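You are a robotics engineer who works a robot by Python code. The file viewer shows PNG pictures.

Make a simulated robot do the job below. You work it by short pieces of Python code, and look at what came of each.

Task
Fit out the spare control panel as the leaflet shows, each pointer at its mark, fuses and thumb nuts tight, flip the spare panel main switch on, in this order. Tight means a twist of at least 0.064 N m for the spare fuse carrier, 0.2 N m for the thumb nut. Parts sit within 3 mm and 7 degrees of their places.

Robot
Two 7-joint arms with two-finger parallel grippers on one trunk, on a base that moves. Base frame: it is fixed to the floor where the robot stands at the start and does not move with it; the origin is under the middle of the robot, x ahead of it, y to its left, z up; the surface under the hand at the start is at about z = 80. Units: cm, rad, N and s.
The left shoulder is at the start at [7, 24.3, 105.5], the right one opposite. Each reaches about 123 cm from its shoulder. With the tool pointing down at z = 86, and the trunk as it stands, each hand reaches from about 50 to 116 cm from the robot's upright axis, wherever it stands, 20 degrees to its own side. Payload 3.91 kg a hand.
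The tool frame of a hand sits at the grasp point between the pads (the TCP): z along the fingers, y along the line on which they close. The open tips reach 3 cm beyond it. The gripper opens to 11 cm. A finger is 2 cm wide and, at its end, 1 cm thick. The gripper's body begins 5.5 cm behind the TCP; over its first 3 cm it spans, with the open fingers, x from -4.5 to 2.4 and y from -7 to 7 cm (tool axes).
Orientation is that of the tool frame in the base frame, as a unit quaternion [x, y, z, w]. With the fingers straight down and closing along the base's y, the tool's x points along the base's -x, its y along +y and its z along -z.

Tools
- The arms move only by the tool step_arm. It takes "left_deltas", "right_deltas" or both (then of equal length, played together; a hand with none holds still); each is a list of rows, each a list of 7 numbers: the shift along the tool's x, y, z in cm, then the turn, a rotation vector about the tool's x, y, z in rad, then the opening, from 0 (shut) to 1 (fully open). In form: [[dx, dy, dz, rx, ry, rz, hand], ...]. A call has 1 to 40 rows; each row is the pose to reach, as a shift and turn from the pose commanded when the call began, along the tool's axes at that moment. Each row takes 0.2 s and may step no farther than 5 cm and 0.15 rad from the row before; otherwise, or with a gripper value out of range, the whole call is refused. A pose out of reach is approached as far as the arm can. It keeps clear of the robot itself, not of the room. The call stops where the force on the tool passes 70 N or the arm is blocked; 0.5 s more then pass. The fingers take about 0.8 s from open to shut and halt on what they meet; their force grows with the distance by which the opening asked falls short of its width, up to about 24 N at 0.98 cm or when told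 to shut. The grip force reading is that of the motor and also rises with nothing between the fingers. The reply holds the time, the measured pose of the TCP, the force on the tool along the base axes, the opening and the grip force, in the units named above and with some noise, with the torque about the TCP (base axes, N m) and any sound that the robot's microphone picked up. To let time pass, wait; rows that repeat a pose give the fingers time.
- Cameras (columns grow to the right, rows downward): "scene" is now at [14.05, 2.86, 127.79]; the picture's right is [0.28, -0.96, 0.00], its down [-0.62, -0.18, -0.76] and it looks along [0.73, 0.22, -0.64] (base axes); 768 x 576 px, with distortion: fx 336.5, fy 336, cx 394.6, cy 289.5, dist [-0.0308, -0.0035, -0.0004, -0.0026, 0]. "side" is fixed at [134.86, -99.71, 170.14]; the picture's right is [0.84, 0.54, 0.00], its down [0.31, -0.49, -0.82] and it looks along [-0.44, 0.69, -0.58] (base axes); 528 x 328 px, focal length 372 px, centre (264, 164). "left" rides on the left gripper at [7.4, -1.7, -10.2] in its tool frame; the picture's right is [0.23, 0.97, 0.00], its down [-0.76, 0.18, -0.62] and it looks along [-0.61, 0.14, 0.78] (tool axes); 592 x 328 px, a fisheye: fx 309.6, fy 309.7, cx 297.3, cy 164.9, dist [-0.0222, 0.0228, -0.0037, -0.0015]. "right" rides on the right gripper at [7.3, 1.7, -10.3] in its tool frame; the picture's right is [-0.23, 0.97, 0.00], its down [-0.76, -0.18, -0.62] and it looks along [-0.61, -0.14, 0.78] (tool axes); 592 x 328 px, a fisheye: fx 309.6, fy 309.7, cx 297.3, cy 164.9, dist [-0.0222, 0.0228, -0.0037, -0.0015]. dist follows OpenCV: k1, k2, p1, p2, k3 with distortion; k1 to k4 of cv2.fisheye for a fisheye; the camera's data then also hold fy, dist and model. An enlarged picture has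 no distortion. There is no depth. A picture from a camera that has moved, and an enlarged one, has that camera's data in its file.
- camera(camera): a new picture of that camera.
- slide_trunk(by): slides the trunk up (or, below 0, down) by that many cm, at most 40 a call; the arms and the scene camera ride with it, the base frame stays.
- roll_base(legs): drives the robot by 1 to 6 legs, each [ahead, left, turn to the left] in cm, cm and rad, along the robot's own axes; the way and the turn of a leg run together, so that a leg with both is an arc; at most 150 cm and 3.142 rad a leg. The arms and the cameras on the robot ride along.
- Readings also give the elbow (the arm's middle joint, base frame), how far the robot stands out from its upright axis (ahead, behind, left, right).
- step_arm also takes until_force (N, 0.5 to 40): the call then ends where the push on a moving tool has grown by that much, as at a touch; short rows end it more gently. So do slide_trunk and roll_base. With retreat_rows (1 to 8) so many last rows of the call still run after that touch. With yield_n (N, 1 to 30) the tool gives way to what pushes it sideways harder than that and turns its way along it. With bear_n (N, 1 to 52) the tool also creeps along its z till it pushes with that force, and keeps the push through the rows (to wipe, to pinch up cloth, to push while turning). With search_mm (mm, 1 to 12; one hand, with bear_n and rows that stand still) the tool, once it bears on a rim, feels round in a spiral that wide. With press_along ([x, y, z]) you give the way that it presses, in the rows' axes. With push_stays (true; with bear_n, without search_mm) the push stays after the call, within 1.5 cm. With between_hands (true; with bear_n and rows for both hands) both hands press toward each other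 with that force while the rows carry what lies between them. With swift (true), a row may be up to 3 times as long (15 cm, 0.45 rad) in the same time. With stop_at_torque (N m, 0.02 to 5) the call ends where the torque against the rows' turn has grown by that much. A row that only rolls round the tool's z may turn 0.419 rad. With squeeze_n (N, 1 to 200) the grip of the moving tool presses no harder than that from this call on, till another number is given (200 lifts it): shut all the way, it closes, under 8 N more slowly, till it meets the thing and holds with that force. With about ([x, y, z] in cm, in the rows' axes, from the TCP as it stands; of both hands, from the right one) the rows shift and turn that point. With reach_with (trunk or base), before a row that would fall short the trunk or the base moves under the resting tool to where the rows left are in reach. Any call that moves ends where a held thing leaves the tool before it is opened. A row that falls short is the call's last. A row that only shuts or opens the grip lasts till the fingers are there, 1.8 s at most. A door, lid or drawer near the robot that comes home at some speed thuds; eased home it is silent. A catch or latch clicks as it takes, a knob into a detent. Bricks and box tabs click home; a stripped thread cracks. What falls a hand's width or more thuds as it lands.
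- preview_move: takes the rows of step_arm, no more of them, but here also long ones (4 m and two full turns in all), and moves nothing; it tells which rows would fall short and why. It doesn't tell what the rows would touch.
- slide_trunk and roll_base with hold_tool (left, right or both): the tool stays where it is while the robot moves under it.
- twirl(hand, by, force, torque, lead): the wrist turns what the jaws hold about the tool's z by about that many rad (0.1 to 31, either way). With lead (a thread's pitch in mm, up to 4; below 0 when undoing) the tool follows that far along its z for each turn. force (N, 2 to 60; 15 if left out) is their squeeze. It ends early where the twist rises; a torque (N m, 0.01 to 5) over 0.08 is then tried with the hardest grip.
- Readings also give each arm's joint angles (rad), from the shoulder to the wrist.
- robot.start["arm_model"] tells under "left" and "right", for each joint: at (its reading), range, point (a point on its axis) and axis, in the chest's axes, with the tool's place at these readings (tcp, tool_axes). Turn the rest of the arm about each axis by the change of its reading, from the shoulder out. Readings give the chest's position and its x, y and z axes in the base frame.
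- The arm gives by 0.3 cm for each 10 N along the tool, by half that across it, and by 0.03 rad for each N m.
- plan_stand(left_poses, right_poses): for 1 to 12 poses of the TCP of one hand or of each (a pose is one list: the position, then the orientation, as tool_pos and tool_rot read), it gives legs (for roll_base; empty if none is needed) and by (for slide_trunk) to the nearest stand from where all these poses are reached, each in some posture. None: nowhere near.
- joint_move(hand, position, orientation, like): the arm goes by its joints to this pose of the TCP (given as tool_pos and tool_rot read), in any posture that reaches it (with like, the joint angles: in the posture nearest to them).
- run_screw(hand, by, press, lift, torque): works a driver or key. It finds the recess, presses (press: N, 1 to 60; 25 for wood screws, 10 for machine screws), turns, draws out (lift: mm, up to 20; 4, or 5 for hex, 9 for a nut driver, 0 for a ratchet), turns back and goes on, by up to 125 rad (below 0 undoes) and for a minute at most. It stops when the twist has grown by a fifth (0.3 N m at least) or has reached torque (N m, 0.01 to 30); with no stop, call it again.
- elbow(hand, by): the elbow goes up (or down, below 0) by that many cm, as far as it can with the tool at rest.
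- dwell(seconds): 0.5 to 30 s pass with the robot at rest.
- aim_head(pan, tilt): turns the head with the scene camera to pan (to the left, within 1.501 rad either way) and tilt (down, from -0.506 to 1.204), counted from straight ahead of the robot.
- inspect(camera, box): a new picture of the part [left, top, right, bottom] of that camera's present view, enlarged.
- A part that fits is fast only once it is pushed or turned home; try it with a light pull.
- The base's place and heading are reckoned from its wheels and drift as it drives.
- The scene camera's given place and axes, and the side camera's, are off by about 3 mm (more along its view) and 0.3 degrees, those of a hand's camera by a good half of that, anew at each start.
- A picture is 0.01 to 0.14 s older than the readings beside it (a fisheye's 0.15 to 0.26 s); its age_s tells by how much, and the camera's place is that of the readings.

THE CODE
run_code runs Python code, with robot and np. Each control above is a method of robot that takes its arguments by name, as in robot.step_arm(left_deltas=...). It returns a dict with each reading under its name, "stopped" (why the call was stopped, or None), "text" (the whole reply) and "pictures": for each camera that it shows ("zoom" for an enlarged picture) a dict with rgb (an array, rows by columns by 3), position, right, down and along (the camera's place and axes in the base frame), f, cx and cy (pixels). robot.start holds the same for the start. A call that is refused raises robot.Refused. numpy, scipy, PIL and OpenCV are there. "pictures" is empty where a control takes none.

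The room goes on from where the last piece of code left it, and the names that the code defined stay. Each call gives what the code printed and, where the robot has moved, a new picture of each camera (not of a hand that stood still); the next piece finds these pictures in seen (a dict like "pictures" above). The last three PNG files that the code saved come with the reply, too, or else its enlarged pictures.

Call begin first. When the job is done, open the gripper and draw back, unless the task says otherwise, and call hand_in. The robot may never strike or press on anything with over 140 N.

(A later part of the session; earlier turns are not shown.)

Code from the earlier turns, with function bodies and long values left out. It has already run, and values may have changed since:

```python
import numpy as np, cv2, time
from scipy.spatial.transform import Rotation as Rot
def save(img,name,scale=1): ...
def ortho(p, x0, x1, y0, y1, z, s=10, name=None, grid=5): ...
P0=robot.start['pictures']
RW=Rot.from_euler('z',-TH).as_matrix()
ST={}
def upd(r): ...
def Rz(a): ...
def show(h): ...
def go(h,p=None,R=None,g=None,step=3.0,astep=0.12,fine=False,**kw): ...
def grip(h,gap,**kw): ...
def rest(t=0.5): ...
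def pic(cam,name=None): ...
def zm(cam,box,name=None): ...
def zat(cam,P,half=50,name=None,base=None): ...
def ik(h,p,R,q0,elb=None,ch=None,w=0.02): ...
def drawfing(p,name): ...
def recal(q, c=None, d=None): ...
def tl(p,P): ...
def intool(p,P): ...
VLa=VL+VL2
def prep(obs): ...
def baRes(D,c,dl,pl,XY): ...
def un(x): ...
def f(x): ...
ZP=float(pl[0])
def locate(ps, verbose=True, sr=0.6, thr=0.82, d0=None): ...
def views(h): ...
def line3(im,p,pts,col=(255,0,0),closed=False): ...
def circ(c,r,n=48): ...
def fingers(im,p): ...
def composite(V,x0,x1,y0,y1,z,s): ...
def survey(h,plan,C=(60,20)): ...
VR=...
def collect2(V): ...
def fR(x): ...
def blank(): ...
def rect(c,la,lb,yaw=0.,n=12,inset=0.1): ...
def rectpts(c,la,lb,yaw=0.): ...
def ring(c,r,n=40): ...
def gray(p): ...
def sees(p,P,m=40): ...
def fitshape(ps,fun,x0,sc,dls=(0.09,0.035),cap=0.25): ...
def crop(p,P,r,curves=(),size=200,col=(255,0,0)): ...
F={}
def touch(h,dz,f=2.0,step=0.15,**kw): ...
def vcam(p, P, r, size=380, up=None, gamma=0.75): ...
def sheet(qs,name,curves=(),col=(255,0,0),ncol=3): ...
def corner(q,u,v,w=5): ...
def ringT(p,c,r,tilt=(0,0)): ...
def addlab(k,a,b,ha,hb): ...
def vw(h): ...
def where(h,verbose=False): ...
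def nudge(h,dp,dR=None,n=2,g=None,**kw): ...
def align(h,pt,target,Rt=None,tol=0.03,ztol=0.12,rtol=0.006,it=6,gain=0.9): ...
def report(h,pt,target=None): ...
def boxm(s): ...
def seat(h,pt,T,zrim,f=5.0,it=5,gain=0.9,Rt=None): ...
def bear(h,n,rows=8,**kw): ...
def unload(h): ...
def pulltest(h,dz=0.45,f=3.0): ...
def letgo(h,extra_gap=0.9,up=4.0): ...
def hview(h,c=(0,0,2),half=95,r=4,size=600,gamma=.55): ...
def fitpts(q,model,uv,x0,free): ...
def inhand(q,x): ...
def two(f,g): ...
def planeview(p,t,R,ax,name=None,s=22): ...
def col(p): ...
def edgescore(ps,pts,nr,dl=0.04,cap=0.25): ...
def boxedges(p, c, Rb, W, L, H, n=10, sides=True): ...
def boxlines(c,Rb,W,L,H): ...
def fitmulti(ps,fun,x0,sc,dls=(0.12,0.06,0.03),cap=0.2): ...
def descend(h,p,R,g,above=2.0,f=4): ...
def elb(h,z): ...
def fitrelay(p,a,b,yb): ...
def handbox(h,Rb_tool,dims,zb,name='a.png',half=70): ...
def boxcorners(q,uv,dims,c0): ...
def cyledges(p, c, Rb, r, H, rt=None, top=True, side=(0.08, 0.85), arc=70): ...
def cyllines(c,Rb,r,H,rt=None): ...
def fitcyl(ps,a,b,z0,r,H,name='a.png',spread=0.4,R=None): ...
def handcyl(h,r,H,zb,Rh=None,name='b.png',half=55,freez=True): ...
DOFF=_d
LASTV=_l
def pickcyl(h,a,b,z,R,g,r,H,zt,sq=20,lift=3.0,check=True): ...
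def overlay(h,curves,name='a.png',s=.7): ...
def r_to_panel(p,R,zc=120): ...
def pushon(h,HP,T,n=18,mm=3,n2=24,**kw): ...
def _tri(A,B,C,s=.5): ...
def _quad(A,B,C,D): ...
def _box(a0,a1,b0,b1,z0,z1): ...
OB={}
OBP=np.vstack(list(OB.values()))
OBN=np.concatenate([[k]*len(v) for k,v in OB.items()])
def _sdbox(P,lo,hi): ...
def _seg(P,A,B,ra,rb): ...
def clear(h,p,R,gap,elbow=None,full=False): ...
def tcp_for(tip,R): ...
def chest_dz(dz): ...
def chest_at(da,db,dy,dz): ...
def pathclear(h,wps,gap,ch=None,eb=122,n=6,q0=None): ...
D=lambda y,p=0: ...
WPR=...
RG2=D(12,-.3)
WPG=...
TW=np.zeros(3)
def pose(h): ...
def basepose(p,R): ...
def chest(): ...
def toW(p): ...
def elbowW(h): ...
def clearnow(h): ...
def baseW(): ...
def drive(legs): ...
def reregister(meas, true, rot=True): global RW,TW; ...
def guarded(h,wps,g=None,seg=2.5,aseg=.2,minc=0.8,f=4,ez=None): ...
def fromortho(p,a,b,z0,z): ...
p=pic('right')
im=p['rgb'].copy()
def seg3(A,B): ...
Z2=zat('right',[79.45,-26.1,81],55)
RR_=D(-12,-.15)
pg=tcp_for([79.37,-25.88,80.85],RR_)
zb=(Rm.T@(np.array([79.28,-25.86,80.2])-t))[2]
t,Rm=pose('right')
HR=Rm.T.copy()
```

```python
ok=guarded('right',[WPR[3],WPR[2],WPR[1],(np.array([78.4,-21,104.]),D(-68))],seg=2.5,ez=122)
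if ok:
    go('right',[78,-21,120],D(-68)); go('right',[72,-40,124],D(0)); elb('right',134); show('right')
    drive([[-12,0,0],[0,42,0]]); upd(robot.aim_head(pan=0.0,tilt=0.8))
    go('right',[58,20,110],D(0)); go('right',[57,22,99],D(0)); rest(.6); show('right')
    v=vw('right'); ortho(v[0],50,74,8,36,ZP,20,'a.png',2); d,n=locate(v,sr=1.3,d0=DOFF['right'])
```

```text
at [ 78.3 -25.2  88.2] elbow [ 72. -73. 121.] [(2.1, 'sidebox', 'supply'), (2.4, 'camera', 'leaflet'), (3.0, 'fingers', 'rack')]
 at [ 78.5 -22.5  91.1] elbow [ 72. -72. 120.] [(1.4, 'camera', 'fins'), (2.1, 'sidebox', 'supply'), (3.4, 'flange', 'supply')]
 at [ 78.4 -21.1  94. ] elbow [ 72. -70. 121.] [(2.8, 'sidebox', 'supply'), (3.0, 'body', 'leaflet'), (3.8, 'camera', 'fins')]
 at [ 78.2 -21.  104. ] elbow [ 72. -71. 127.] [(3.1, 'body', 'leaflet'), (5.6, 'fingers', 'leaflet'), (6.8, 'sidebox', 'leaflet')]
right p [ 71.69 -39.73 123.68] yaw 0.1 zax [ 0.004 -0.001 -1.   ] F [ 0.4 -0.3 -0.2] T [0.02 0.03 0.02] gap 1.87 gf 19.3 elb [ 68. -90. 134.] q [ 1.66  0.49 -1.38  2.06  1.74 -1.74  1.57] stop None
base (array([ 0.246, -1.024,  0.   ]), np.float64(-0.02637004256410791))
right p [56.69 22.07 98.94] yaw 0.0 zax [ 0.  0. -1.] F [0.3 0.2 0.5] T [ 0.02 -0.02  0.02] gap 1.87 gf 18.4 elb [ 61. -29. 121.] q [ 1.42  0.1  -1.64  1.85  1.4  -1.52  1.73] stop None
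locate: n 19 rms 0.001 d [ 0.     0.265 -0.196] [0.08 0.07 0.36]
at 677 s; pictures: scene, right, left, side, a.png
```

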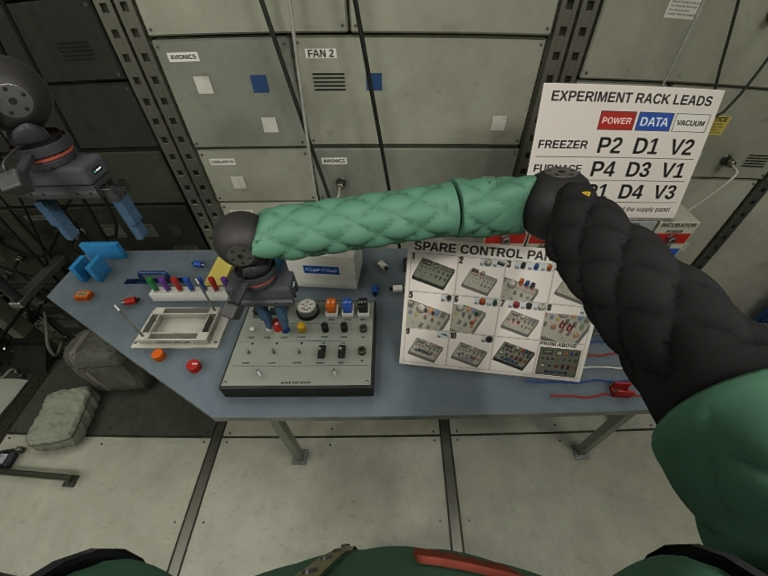

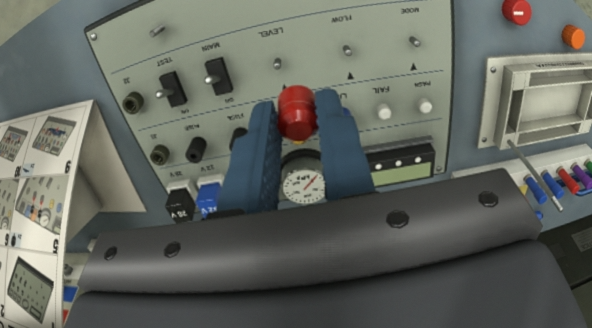

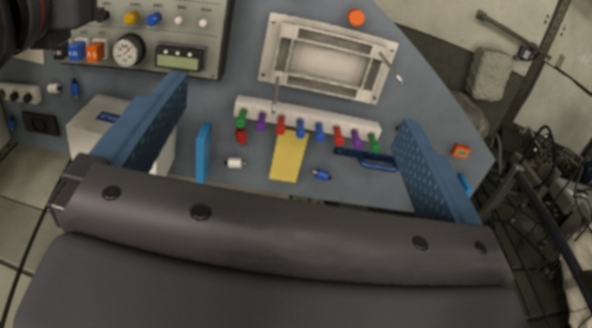

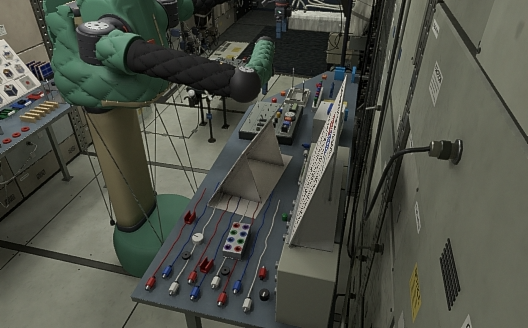

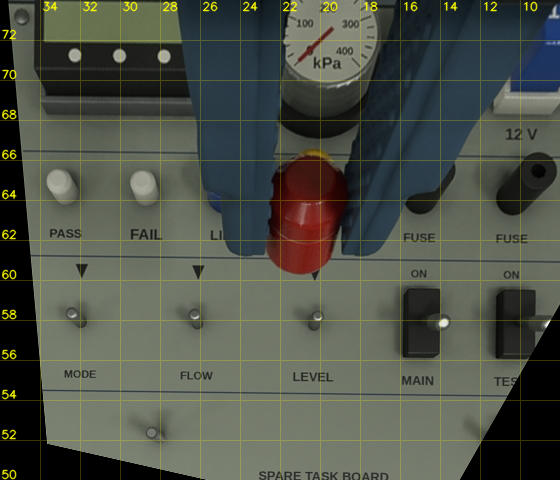

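```python
def homereg(h,sr=1.3):
    global RW,TW
    v=vw(h); d,n=locate(v,sr=sr,d0=DOFF[h]); assert n>=6
    t=pose(h)[0]; Q=Rz(d[5]); dd=d[:3]-DOFF[h][:3]; dd[2]=0
    RW=Q@RW; TW=Q@(TW-t)+t+dd; print('base now',baseW())
homereg('right')
T=np.array([*F['FAIL'][:2],ZP]); Rt=Rz(np.radians(12))@HR.T; HP=np.array([.16,.1,3.64])
go('right',np.array([T[0],T[1],92])-Rt@HP,Rt); elb('right',130); go('right',np.array([T[0],T[1],87.3])-Rt@HP,Rt,step=1.5)
align('right',HP,[T[0],T[1],85.95],None,tol=.12,ztol=.25,it=3); show('right')
overlay('right',[(circ([T[0],T[1],85.36],.6),(0,255,0)),(circ(tl(LASTV['right'][0],HP),.98),(255,255,0))])
```

```text
locate: n 19 rms 0.001 d [ 0.     0.265 -0.196] [0.08 0.07 0.36]
base now (array([ 0.469, -1.075,  0.   ]), np.float64(-0.020090751403086804))
 align n 16 err [ 0.165  0.376 -0.939] rot [0. 0. 0.]
 align n 16 err [ 0.087  0.347 -0.085] rot [0. 0. 0.]
 align n 16 err [ 0.128 -0.061 -0.058] rot [0. 0. 0.]
 align n 16 err [0.247 0.014 0.051] rot [0. 0. 0.]
right p [63.62 28.85 89.85] yaw 0.2 zax [ 0.146  0.004 -0.989] F [ 0.2 -0.2 -0.2] T [-0.   -0.03 -0.01] gap 1.87 gf 18.9 elb [ 61. -18. 127.] q [ 1.55 -0.08 -1.94  1.59  1.38 -1.22  1.72] stop None
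at 684 s; pictures: scene, right, side, a.png
```

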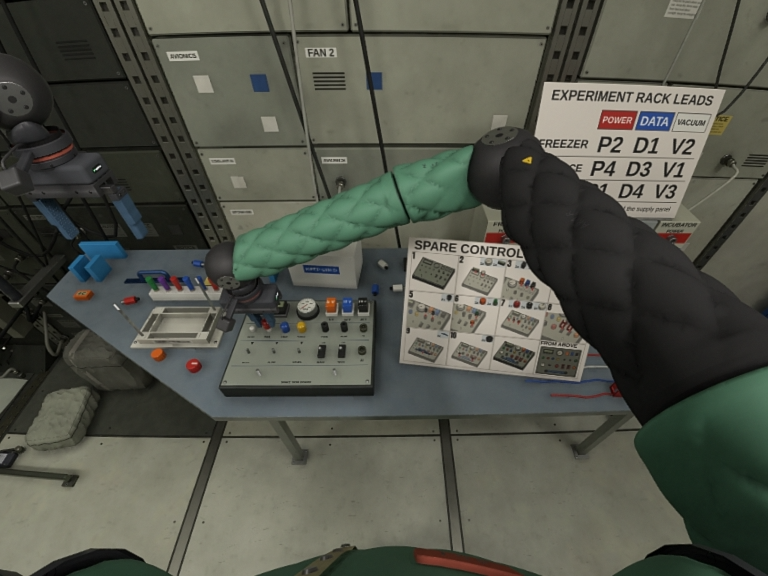

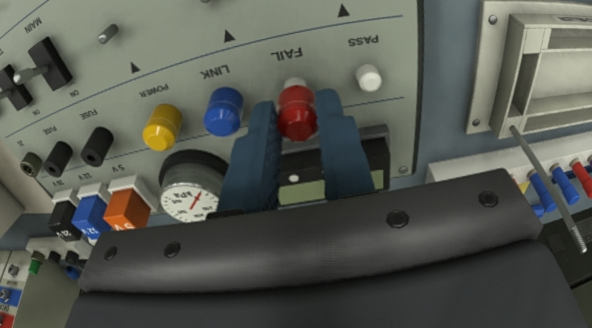

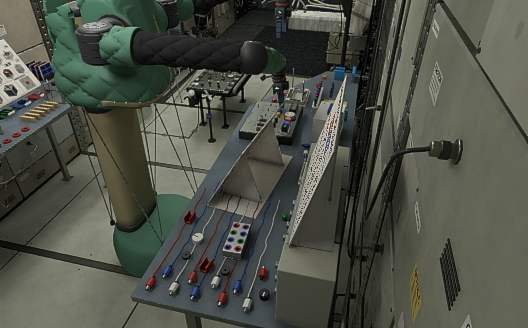

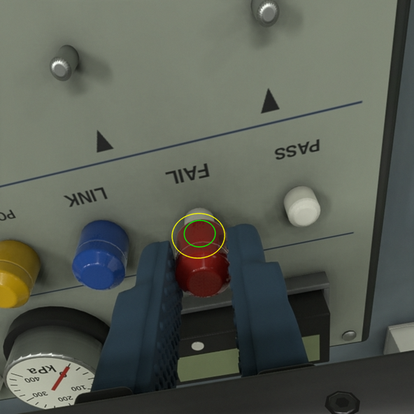

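```python
def handcyl2(h,r,H,zb,Rh,name='b.png',half=55,x0s=(-.3,0,.3),top=True):
    b=pic(h); z=zat(h,tl(b,[0,0,zb-H/2]),half,base=b); t,R=z['tool']
    x,s=max((fitmulti([z],lambda p,x:cyledges(p,t+R@[x[0],x[1],zb],R@Rot.from_rotvec([0,x[2],0]).as_matrix()@Rh,r,H,side=(.03,.2),top=top),[x0,0.05,0],[.1,.1,.03 if top else 1e-6]) for x0 in x0s),key=lambda t:t[1])
    c=np.array([x[0],x[1],zb]); Rn=Rot.from_rotvec([0,x[2],0]).as_matrix()@Rh
    print(' in hand bottom',c.round(3),'extra tilt %.1f'%np.degrees(x[2]),'score %.2f'%s)
    sheet([vcam(z,tl(z,[0,0,zb-H/2]),max(2.2,1.7*r),400,up=-R[:,0],gamma=.6)],name,cyllines(t+R@c,R@Rn,r,H),col=(255,255,0)); return c,Rn
HP,HR2=handcyl2('right',.97,1.95,3.64,HR)
```

```text
in hand bottom [-0.132  0.183  3.64 ] extra tilt -2.2 score 0.83
at 684 s; pictures: b.png
```

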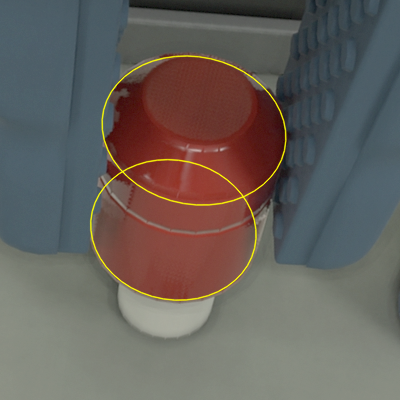

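```python
MOUNT={}
for h,V in (('left',VLa),('right',VR)):
    M=np.array([p['tool'][1].T@(p['raw']['position']-p['tool'][0]) for vs in V for p in vs]); print(h,np.median(M,0),M.std(0),np.abs(M-np.median(M,0)).max(0)); MOUNT[h]=np.median(M,0)
CM={}
for h in('left','right'):
    Rs=[]
    for p,rot in [(P0[h],robot.start[h+'_tool_rot']),(robot.camera(camera=h)['pictures'][h],ST[h+'_tool_rot'])]:
        Rs.append(Rot.from_quat(rot).as_matrix().T@np.array([p['right'],p['down'],p['along']]).T)
    print(np.degrees(Rot.from_matrix(Rs[0].T@Rs[1]).as_rotvec())); CM[h]=Rot.from_matrix(np.array(Rs)).mean().as_matrix()
lib18 = r'''
PICR={}
def fix(p,cam,full=False):
    q=toW(p); q['cam']=cam; q['raw']={k:q[k].copy() for k in ('position','right','down','along')}
    if cam in('left','right'):
        if full:
            R=Rot.from_matrix(np.array([q['right'],q['down'],q['along']]).T@CM[cam].T).as_matrix(); PICR[cam]=(ST['time'],R)
        R=PICR[cam][1] if PICR.get(cam,(None,))[0]==ST['time'] else pose(cam)[1]
        q['tool']=(q['position']-R@MOUNT[cam],R); q['gap']=ST[cam+'_finger_gap']
    return recal(q)
def pic(cam,name=None):
    r=robot.camera(camera=cam); q=fix(r['pictures'][cam],cam,True)
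    if name: save(q['rgb'],name)
    return q
def vw(h):
    pic(h); return [zm(h,[170,0,430,180]),zm(h,[20,0,240,200]),zm(h,[360,0,580,200])]
'''
open('lib18.py','w').write(lib18); exec(lib18)
rest(.5); p=pic('right'); print(p['tool'][0]-pose('right')[0])
HP,HR2=handcyl2('right',.97,1.95,3.64,HR)
```

```text
left [  7.364  -1.753 -10.225] [0.076 0.081 0.051] [0.137 0.182 0.114]
right [  7.261   1.739 -10.417] [0.09  0.084 0.032] [0.235 0.242 0.081]
[ 0.175  0.035 -0.06 ]
[-0.016 -0.145  0.006]
[0.263 0.121 0.091]
 in hand bottom [0.173 0.078 3.64 ] extra tilt -1.7 score 0.82
at 685 s; pictures: scene, side, b.png
```

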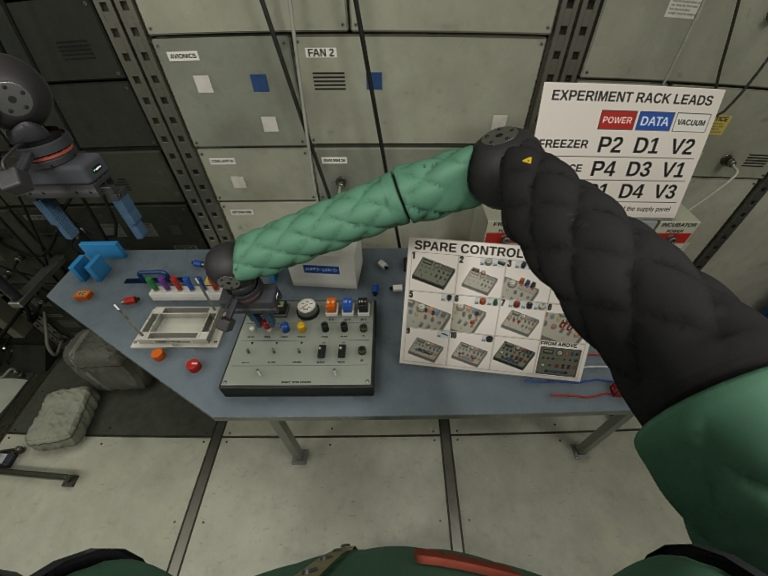

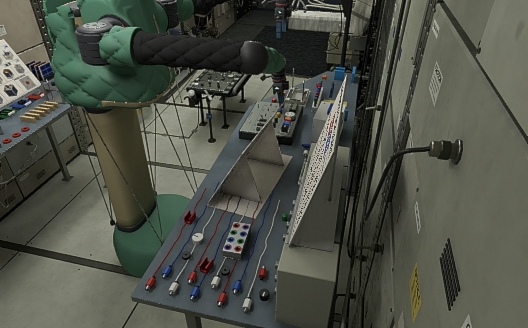

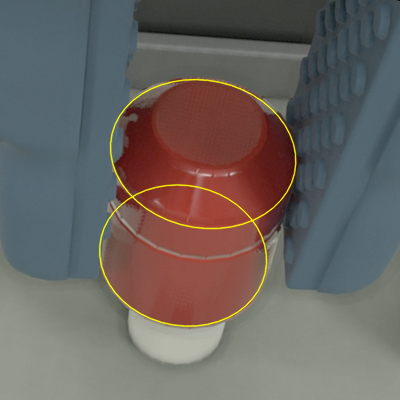

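```python
src=open('lib9.py').read().replace("nudge(h,np.where(np.abs(dp)>.3,dp-np.sign(dp)*.1,dp*.55),rv*.6)","nudge(h,np.where(np.abs(dp)>.3,dp,dp*.8),rv*.8)")
open('lib9.py','w').write(src); _d=DOFF; _l=LASTV; exec(src); DOFF=_d; LASTV=_l; exec(open('lib18.py').read())
def downaxis(h): return [float(x) for x in pose(h)[1].T@np.array([0,0,-1.])]
align('right',HP,[T[0],T[1],85.9],None,tol=.06,ztol=.25,it=4)
ok=pushon('right',HP,T,press_along=downaxis('right'))
save(LASTV['right'][0]['rgb'],'a.png',.7)
if ok and pulltest('right'): letgo('right',0.6,5)
```

```text
align n 16 err [-0.005 -0.08  -0.088] rot [0. 0. 0.]
 align n 16 err [-0.001  0.02   0.008] rot [0. 0. 0.]
  bear: the right tool went since the first touch: [-0.02, 0.02, -0.02] | heard: snap | stopped in row 8 (right hand): it sank and bears again, or is held from two sides; the commanded pose is now the measured one
 part [64.098 28.963 84.452] off [0.013 0.023 0.077] n 14 F [-0.3  0.9  0.3] T [-0.07 -0.01  0.01] gap 1.87
 pull: F0 [-0.5  1.8  0.1] stopped dz 0.00 F [-1.2  0.8 -0.1]
at 694 s; pictures: scene, right, side, a.png
```

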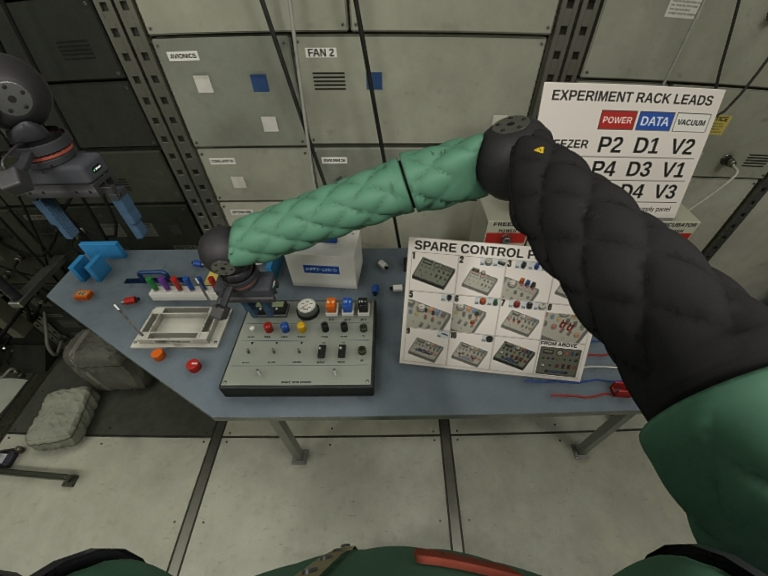

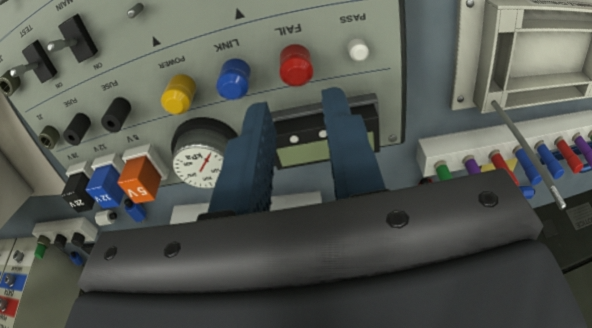

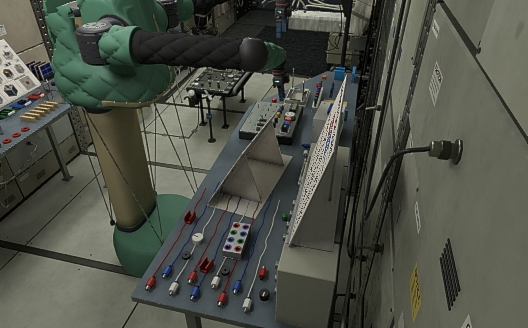

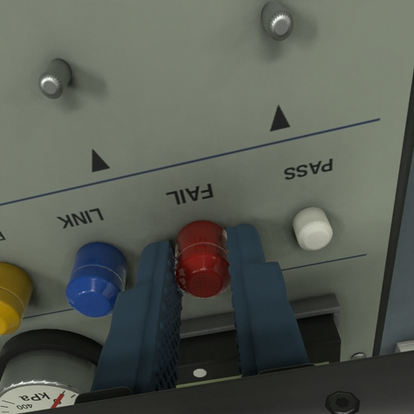

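```python
def driveto(a,b,yaw=0.,first='side'):
    p,th=baseW(); d=Rz(-th)@(np.array([a,b,0])-p)
    legs=[[0,float(d[1]),0],[float(d[0]),0,0]] if first=='side' else [[float(d[0]),0,0],[0,float(d[1]),0]]
    legs=[l for l in legs if abs(l[0])+abs(l[1])>.8]
    if abs(yaw-th)>.012: legs.append([0,0,float(yaw-th)])
    drive(legs)
go('right',[60,22,110],D(0)); go('right',[60,-14,126],D(0),g=1.0)
driveto(12,-42); upd(robot.aim_head(pan=0.0,tilt=0.85))
go('right',[76,-45,120],D(0)); elb('right',128); go('right',[80,-36,118],D(0,.25)); rest(.6); show('right')
pic('right'); K3=zm('right',[150,0,450,240])
ortho(K3,70,92,-56,-10,81.5,20,'a.png',2)
```

```text
base (array([ 11.957, -40.264,   0.   ]), np.float64(-0.009090751403086794))
right p [ 79.87 -36.21 117.87] yaw -0.2 zax [-0.25  -0.001 -0.968] F [-0.3  0.5 -0.3] T [ 0.   -0.02  0.02] gap 11.01 gf 0.0 elb [ 70. -84. 129.] q [ 1.56  0.41 -1.42  1.78  1.83 -1.76  1.41] stop None
at 711 s; pictures: scene, right, left, side, a.png
```

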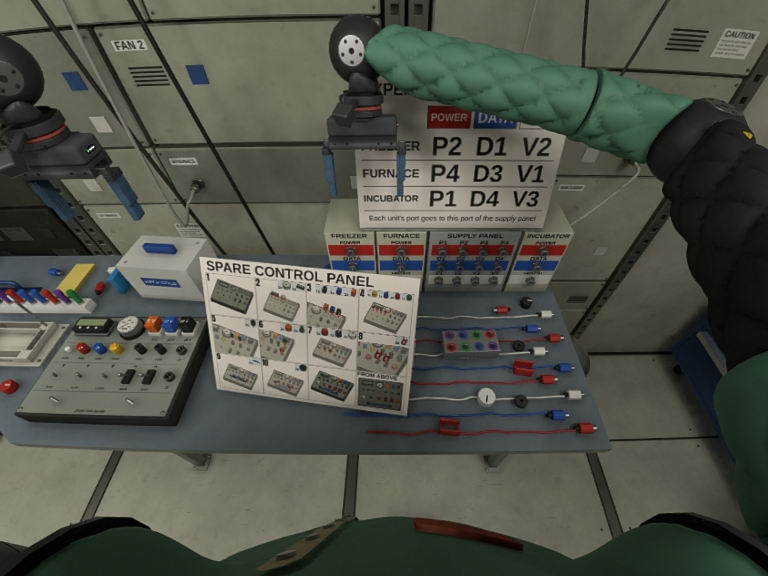

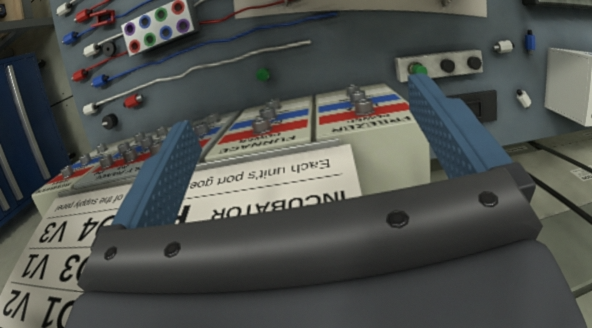

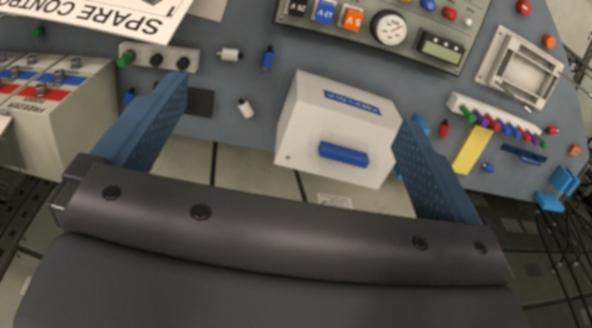

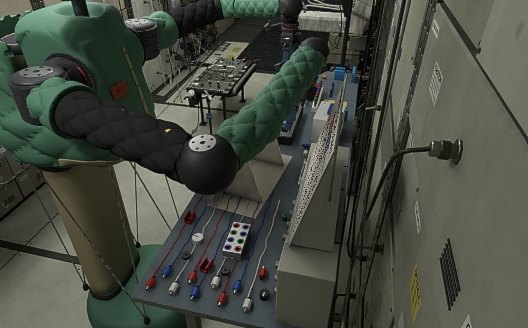

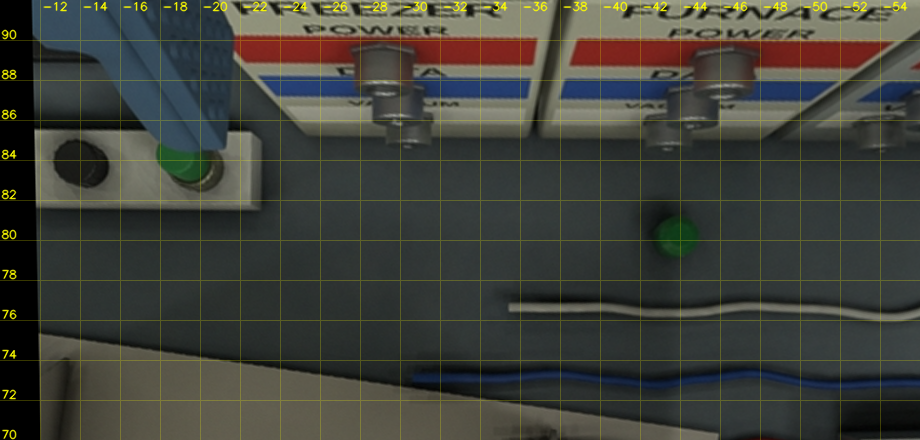

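```python
meas=[fromortho(K3,80.2,-43.87,81.5,81.4),fromortho(K3,83.95,-13.85,81.5,84)]
print(np.array(meas)); reregister(meas,[[79.95,-44.07,0],[83.2,-15.11,0]])
go('right',[74,-50,120],D(0),g=3.0/11); go('right',[72,-60,116],D(0)); elb('right',124); go('right',[72,-60,100],D(0)); show('right')
ok=guarded('right',WPG[1:3],seg=2.5,ez=120); rest(.6); show('right')
Z2=zat('right',[79.95,-44.07,81],55)
x=fitcyl([Z2],79.95,-44.07,80.2,0.98,1.95)
```

```text
[[ 80.212 -43.885  81.4  ]
 [ 83.519 -14.92   84.   ]]
registered: turn 0.11 deg, shift at the marks [-0.29 -0.19] rest 0.01
right p [ 72.33 -59.86  99.94] yaw 0.4 zax [-0.006  0.001 -1.   ] F [0.  0.3 0.3] T [ 0.02 -0.03 -0.01] gap 3.08 gf 0.0 elb [  53. -106.  116.] q [ 1.19  0.9  -1.35  2.19  1.34 -1.64  1.25] stop None
 at [ 77.7 -57.1  87.3] elbow [  55. -104.  116.] [(2.2, 'sidebox', 'ports'), (3.0, 'fingers', 'ports'), (3.4, 'body', 'ports')]
 at [ 78.9 -47.3  86.2] elbow [ 63. -95. 118.] [(1.7, 'sidebox', 'ports'), (2.1, 'body', 'ports'), (2.2, 'fingers', 'ports')]
right p [ 78.91 -47.28  86.22] yaw 11.7 zax [ 0.295  0.059 -0.954] F [-0.7  0.5  0.4] T [-0.01  0.   -0.02] gap 3.08 gf 0.0 elb [ 63. -95. 119.] q [ 1.35  0.65 -1.82  2.02  0.92 -1.22  1.32] stop None
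 cyl [ 79.779 -44.044   1.011   1.86 ] score 0.72
at 735 s; pictures: scene, right, side, a.png
```

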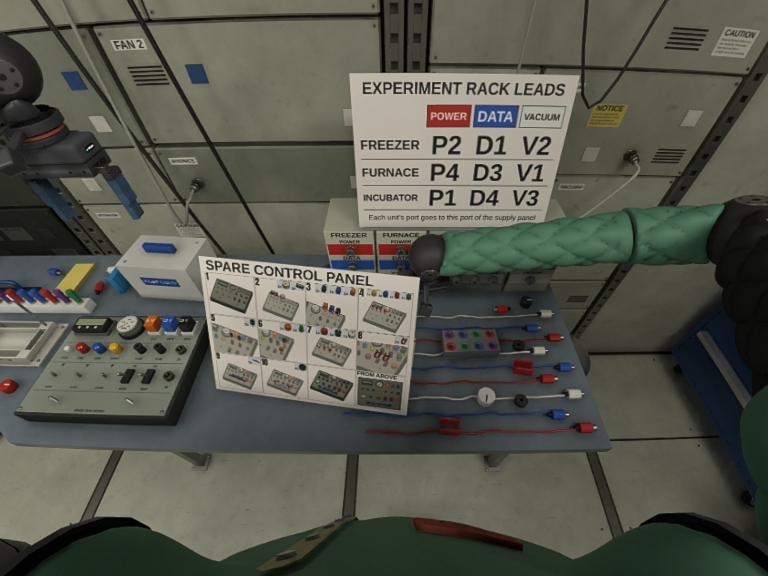

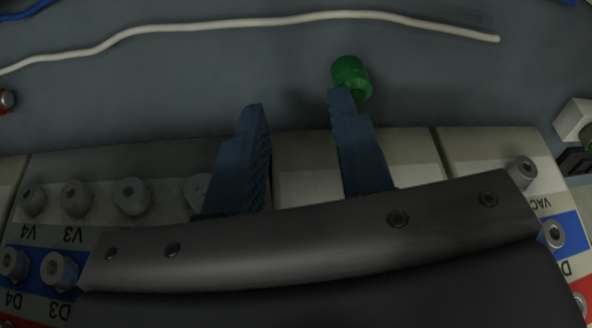

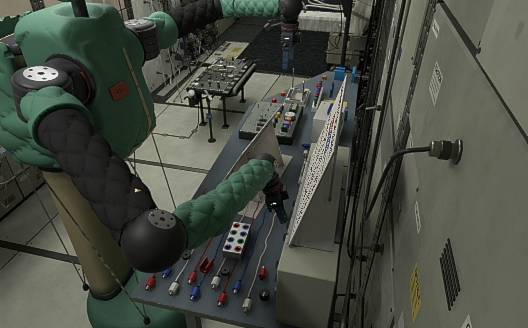

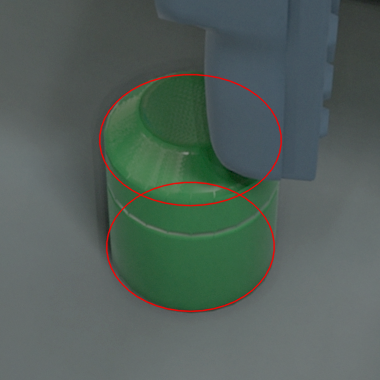

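```python
RG=D(12,-.32)
ok=guarded('right',[(tcp_for([79.9,-44.0,83.4],RG2),RG2)],seg=1.5); rest(.6)
Z2=zat('right',[79.85,-44.05,81],55); x=fitcyl([Z2],79.85,-44.05,80.2,0.98,1.95)
cap=np.array([x[0],x[1],80.2]); t,Rm=Z2['tool']; print('cap in tool',intool(Z2,cap))
tip=cap+[0.2*np.cos(.21),0.2*np.sin(.21),0.7]; dp=tcp_for(tip,RG)-t; print(dp, clear('right',pose('right')[0]+dp,RG,3.0,elbowW('right')))
nudge('right',[dp[0],dp[1],0],Rot.from_matrix(RG@Rm.T).as_rotvec(),until_force=4)
touch('right',-dp[2],4,0.3); rest(.5); show('right')
pic('right'); Z3=zat('right',cap+[0,0,1],55); x=fitcyl([Z3],cap[0],cap[1],80.2,0.98,1.95,'b.png',spread=.2); print('cap in tool',intool(Z3,[x[0],x[1],80.2]))
```

```text
at [ 79.1 -44.1  86. ] elbow [ 64. -93. 117.] [(1.5, 'sidebox', 'ports'), (2.2, 'body', 'ports'), (2.4, 'fingers', 'ports')]
 cyl [ 79.7   -43.988   0.956   1.981] score 0.87
cap in tool [1.185 0.019 5.7  ]
[-0.168 -0.012 -2.246] [(1.6, 'sidebox', 'ports'), (2.4, 'body', 'ports'), (2.9, 'forearm', 'leaflet')]
right p [ 78.88 -44.13  83.81] yaw 12.1 zax [ 0.304  0.066 -0.95 ] F [ 1.3 -0.2 -0.8] T [ 0.01 -0.01  0.02] gap 3.08 gf 0.1 elb [ 65. -92. 116.] q [ 1.32  0.58 -1.83  1.97  0.88 -1.22  1.35] stop None
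 cyl [ 79.783 -43.973   0.969   1.99 ] score 0.92
cap in tool [ 0.369 -0.1    3.684]
at 741 s; pictures: scene, right, side, a.png, b.png
```

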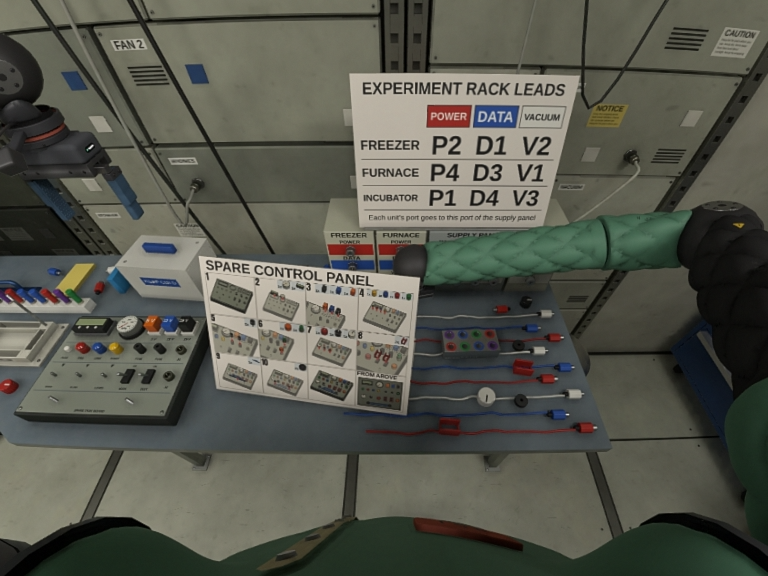

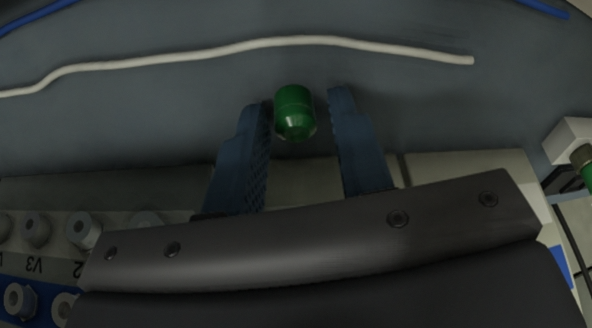

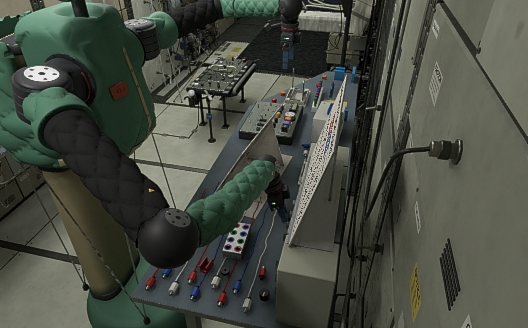

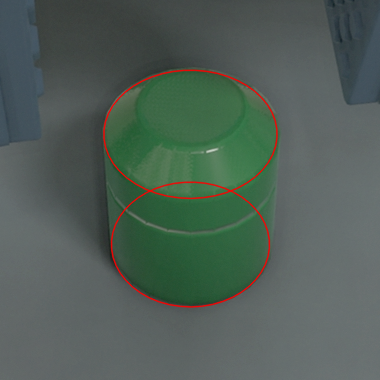

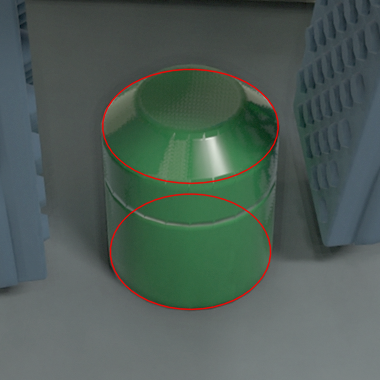

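```python
grip('right',0,squeeze_n=20); show('right'); HR=pic('right')['tool'][1].T.copy()
go('right',tcp_for([79.9,-44.3,82.6],RG2),RG2,step=.5,until_force=5); rest(.5)
HP,HR2=handcyl2('right',.97,1.95,3.684,HR,x0s=(0,.3,.6))
ok=ST['right_finger_gap']>1.5 and guarded('right',[WPG[2],WPG[1],(np.array([74,-60,96.]),D(5,-.1))],seg=2.5,ez=120)
if ok:
    go('right',[70,-60,120],D(0)); go('right',[70,-45,124],D(0)); elb('right',134)
    driveto(0,0,first='ahead'); upd(robot.aim_head(pan=0.0,tilt=0.8))
    go('right',[58,20,110],D(0)); go('right',[57,22,99],D(0)); rest(.6); homereg('right')
    T=np.array([*F['PASS'][:2],ZP]); Rt=Rz(np.radians(-12))@HR.T
    go('right',np.array([T[0],T[1],92])-Rt@HP,Rt); elb('right',130); go('right',np.array([T[0],T[1],87.3])-Rt@HP,Rt,step=1.5)
    align('right',HP,[T[0],T[1],85.95],None,tol=.06,ztol=.25,it=4); show('right'); print(clearnow('right'))
    overlay('right',[(circ([T[0],T[1],85.36],.6),(255,0,0)),(circ(tl(LASTV['right'][0],HP),.98),(255,255,0))])
```

```text
right p [ 78.9  -44.26  83.87] yaw 12.2 zax [ 0.303  0.068 -0.951] F [-0.2  1.1  2.3] T [ 0.03 -0.03 -0.02] gap 1.9 gf 18.4 elb [ 64. -92. 117.] q [ 1.31  0.59 -1.82  1.97  0.88 -1.22  1.35] stop None
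 in hand bottom [0.328 0.056 3.684] extra tilt -4.2 score 0.88
 at [ 78.8 -47.3  86.1] elbow [ 63. -95. 118.] [(1.7, 'sidebox', 'ports'), (2.1, 'body', 'ports'), (2.7, 'fingers', 'ports')]
 at [ 77.8 -57.4  87.2] elbow [  57. -103.  120.] [(2.2, 'sidebox', 'ports'), (3.0, 'fingers', 'ports'), (3.3, 'body', 'ports')]
 at [ 74.  -60.1  95.9] elbow [  53. -106.  121.] [(6.6, 'sidebox', 'ports'), (7.6, 'fingers', 'ports'), (7.8, 'body', 'ports')]
base (array([ 0.24 , -1.574,  0.   ]), np.float64(-0.00017252102096632083))
locate: n 19 rms 0.002 d [-0.23   0.11  -0.065] [0.08 0.06 0.12]
base now (array([ 0.129, -1.547,  0.   ]), np.float64(1.584981002833441e-06))
 align n 13 err [-0.095 -0.096 -1.212] rot [0. 0. 0.]
 align n 11 err [ 0.018 -0.088 -0.04 ] rot [0. 0. 0.]
 align n 11 err [0.012 0.013 0.057] rot [0. 0. 0.]
right p [63.32 32.97 89.76] yaw 0.3 zax [ 0.318  0.013 -0.948] F [ 0.3 -0.2  0. ] T [ 0.05 -0.02  0.  ] gap 1.9 gf 18.2 elb [ 60. -14. 126.] q [ 1.55 -0.14 -1.94  1.57  1.2  -1.25  1.84] stop None
[(12.3, 'body', 'rods'), (13.4, 'sidebox', 'rods'), (14.5, 'fingers', 'rods')]
at 781 s; pictures: scene, right, left, side, b.png, a.png
```

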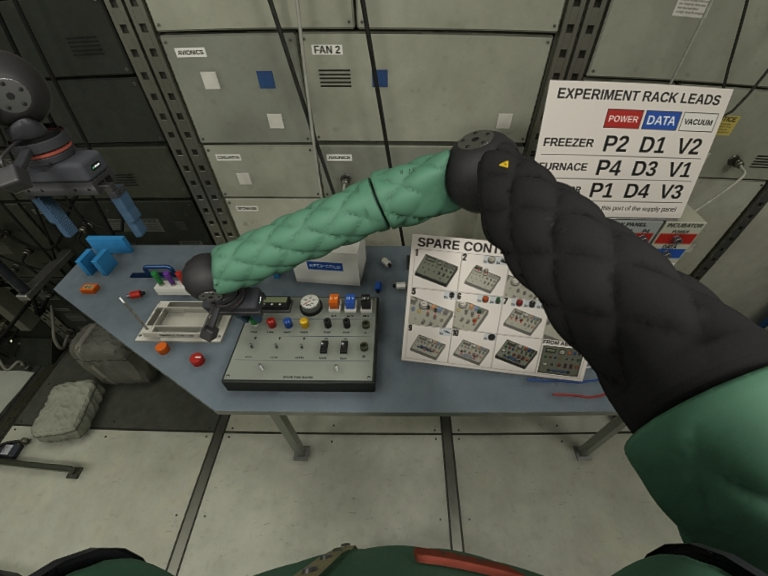

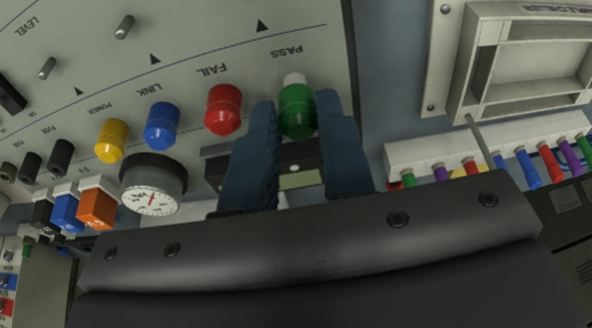

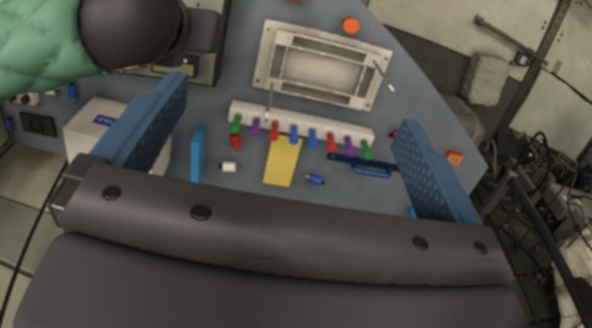

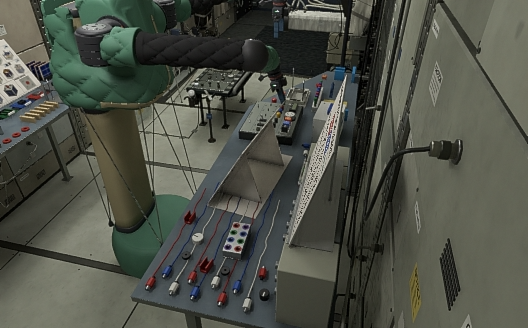

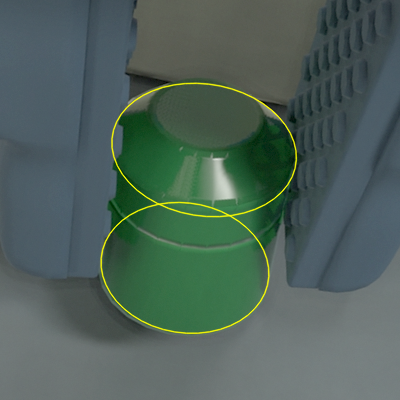

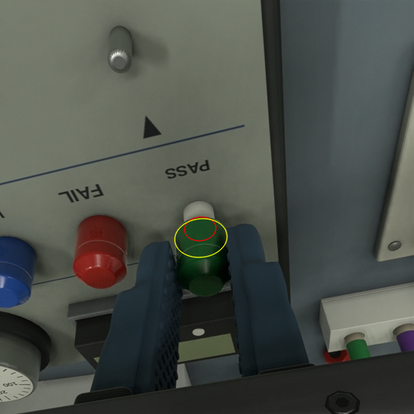

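```python
ok=pushon('right',HP,T,press_along=downaxis('right'))
if ok and pulltest('right'):
    letgo('right',0.6,5); go('right',[58,24,98],D(0),g=8/11); rest(.6); where('right',True)
    sheet([vcam(LASTV['right'][0],[65,26,85],9,700,up=[1,0,0])],'a.png')
else: save(LASTV['right'][0]['rgb'],'a.png',.7)
```

```text
bear: the right tool went since the first touch: [-0.04, 0.0, -0.42] | heard: snap | stopped in row 8 (right hand): it sank and bears again, or is held from two sides; the commanded pose is now the measured one
 part [64.139 32.935 84.152] off [ 0.035  0.006 -0.223] n 11 F [-1.   0.8  0.4] T [0.02 0.03 0.06] gap 1.9
 pull: F0 [-0.5  0.8  0.4] stopped dz 0.00 F [-0.2  0.9 -0.2]
locate: n 19 rms 0.001 d [-0.16  -0.143 -0.301] [ 0.02 -0.01  0.04]
at 793 s; pictures: scene, right, side, a.png
```

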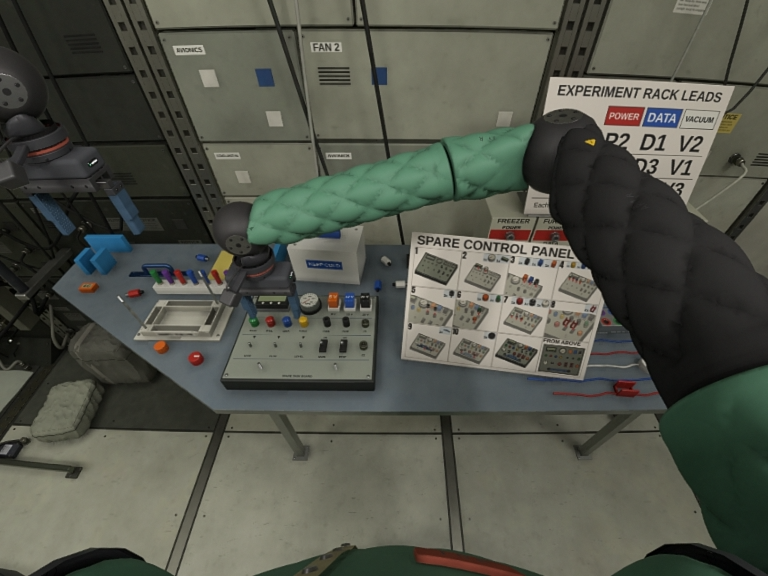

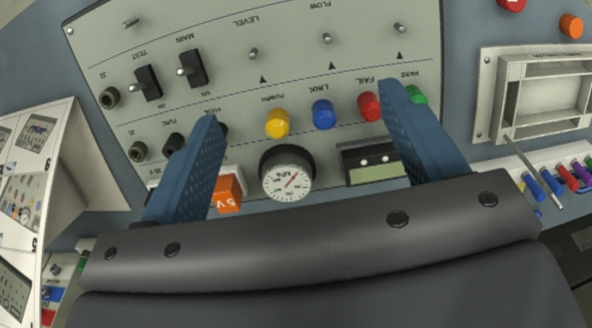

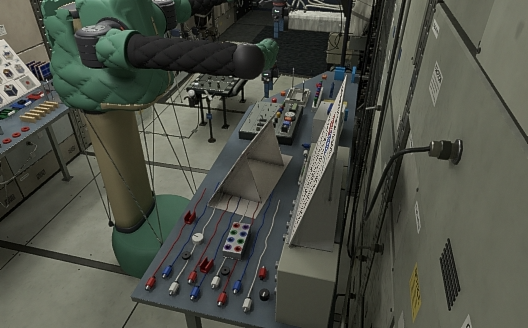

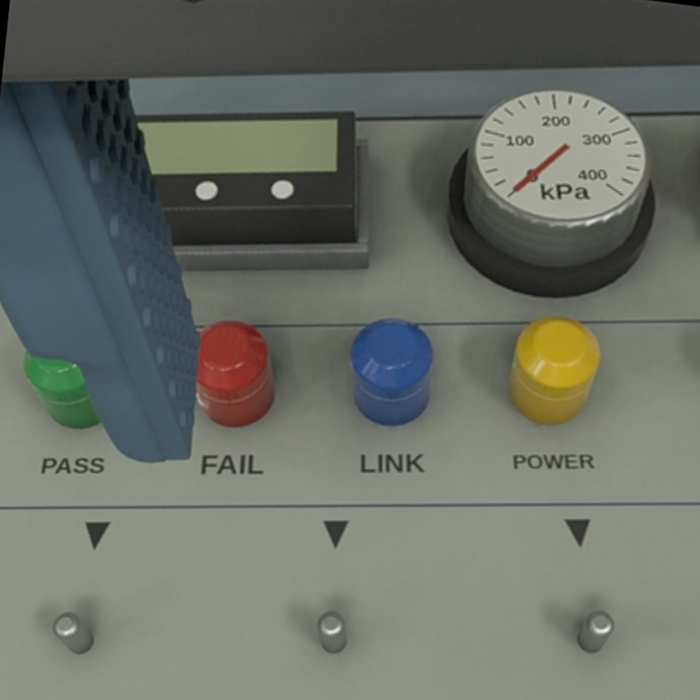

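```python
OB['plug']=_box(82,84.3,-21.6,-19.2,82,86.4)
def rebuild():
    global OBP,OBN
    OBP=np.vstack(list(OB.values())); OBN=np.concatenate([[k]*len(v) for k,v in OB.items()])
rebuild()
for name,tip in [('B',(83.25,-10.18,82.9)),('A',(83.2,-15.11,82.9)),('plug',(83.1,-20.43,83.2))]:
    for yaw in (-75,-60,-45,-30,0,30,60,90,120):
        R=D(yaw); w=[]
        for dz in (0,4,8,12,16):
            p=tcp_for(np.array(tip)+[0,0,dz],R); w+= [c for c in clear('right',p,R,3.2,full=True) if c[1]!='fingers']
        p=tcp_for(tip,R); q,e,P=ik('right',p,R,np.array([1.8,.5,-2.3,1.6,1.8,-.8,.9-np.radians(yaw)]),elb=136)
        print(name,yaw,sorted(w)[0],[c for c in clear('right',p,R,3.2,P[3],True) if c[1]=='forearm'],round(e,1),q[6].round(1))
blank()
```

```text
B -75 (5.5, 'body', 'fins') [(4.4, 'forearm', 'leaflet')] 0.0 2.3
B -60 (5.1, 'body', 'fins') [(4.4, 'forearm', 'leaflet')] 0.0 2.0
B -45 (4.7, 'camera', 'leaflet') [(4.4, 'forearm', 'leaflet')] 0.0 1.8
B -30 (3.0, 'camera', 'leaflet') [(4.4, 'forearm', 'leaflet')] 0.0 1.5
B 0 (1.5, 'camera', 'leaflet') [(4.4, 'forearm', 'leaflet')] 0.0 1.0
B 30 (1.0, 'camera', 'fins') [(4.4, 'forearm', 'leaflet')] 0.0 0.5
B 60 (4.2, 'camera', 'fins') [(4.4, 'forearm', 'leaflet')] 0.0 -0.1
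B 90 (5.1, 'body', 'fins') [(4.4, 'forearm', 'leaflet')] 0.0 -0.6
B 120 (4.5, 'camera', 'supply') [(4.4, 'forearm', 'leaflet')] 0.0 -1.1
A -75 (4.6, 'body', 'fins') [(4.7, 'forearm', 'leaflet')] 0.0 2.2
A -60 (4.7, 'body', 'plug') [(4.7, 'forearm', 'leaflet')] 0.0 2.0
A -45 (4.7, 'body', 'plug') [(4.7, 'forearm', 'leaflet')] 0.0 1.7
A -30 (3.5, 'camera', 'leaflet') [(4.7, 'forearm', 'leaflet')] 0.0 1.5
A 0 (0.8, 'camera', 'fins') [(4.7, 'forearm', 'leaflet')] 0.0 0.9
A 30 (2.7, 'camera', 'leaflet') [(4.7, 'forearm', 'leaflet')] 0.0 0.4
A 60 (4.7, 'body', 'fins') [(4.7, 'forearm', 'leaflet')] 0.0 -0.1
A 90 (1.8, 'camera', 'supply') [(4.7, 'forearm', 'leaflet')] 0.0 -0.6
A 120 (-0.5, 'camera', 'supply') [(4.7, 'forearm', 'leaflet')] 0.0 -1.2
plug -75 (0.3, 'sidebox', 'supply') [(3.8, 'forearm', 'supply')] 0.0 2.2
plug -60 (0.3, 'sidebox', 'supply') [(3.8, 'forearm', 'supply')] 0.0 1.9
plug -45 (0.1, 'sidebox', 'supply') [(3.8, 'forearm', 'supply')] 0.0 1.7
plug -30 (0.4, 'sidebox', 'supply') [(3.8, 'forearm', 'supply')] 0.0 1.4
plug 0 (-0.6, 'body', 'supply') [(3.8, 'forearm', 'supply')] 0.0 0.9
plug 30 (-0.8, 'body', 'supply') [(3.8, 'forearm', 'supply')] 0.0 0.4
plug 60 (-0.3, 'body', 'supply') [(3.8, 'forearm', 'supply')] 0.0 -0.2
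plug 90 (0.1, 'camera', 'ports') [(3.8, 'forearm', 'supply')] 0.0 -0.7
plug 120 (-2.0, 'camera', 'supply') [(3.8, 'forearm', 'supply')] 0.0 -1.2
at 793 s; pictures: none, as the robot has not moved
```

```python
go('right',[64,15,116],D(30),g=4/11); go('right',[82,-8,118],D(65)); elb('right',140)
ok=guarded('right',[([83,-10.5,100],D(65))],seg=5,ez=137); rest(.6); U1=zat('right',[83.25,-10.2,83.5],45)
ok=ok and guarded('right',[([83.1,-10.5,90.5],D(65))],seg=3,ez=135); rest(.6); U2=zat('right',[83.25,-10.2,83.5],50); show('right')
sheet([vcam(p,[83.25,-10.2,83.3],2.6,480,gamma=.5) for p in (U1,U2)],'a.png')
```

```text
at [ 83.1 -10.6 100.1] elbow [ 55. -50. 136.] [(5.5, 'body', 'leaflet'), (6.4, 'camera', 'leaflet'), (8.2, 'fingers', 'leaflet')]
 at [ 83.1 -10.4  90.3] elbow [ 56. -48. 131.] [(4.6, 'fingers', 'rack'), (5.3, 'camera', 'fins'), (5.6, 'body', 'fins')]
right p [ 83.09 -10.43  90.37] yaw 65.0 zax [ 0.002  0.001 -1.   ] F [-0.4  0.1  0.5] T [ 0.01 -0.01  0.01] gap 3.97 gf 0.2 elb [ 57. -48. 131.] q [ 1.66  0.48 -2.06  1.57  1.65 -1.12 -0.09] stop None
at 816 s; pictures: scene, right, side, a.png
```

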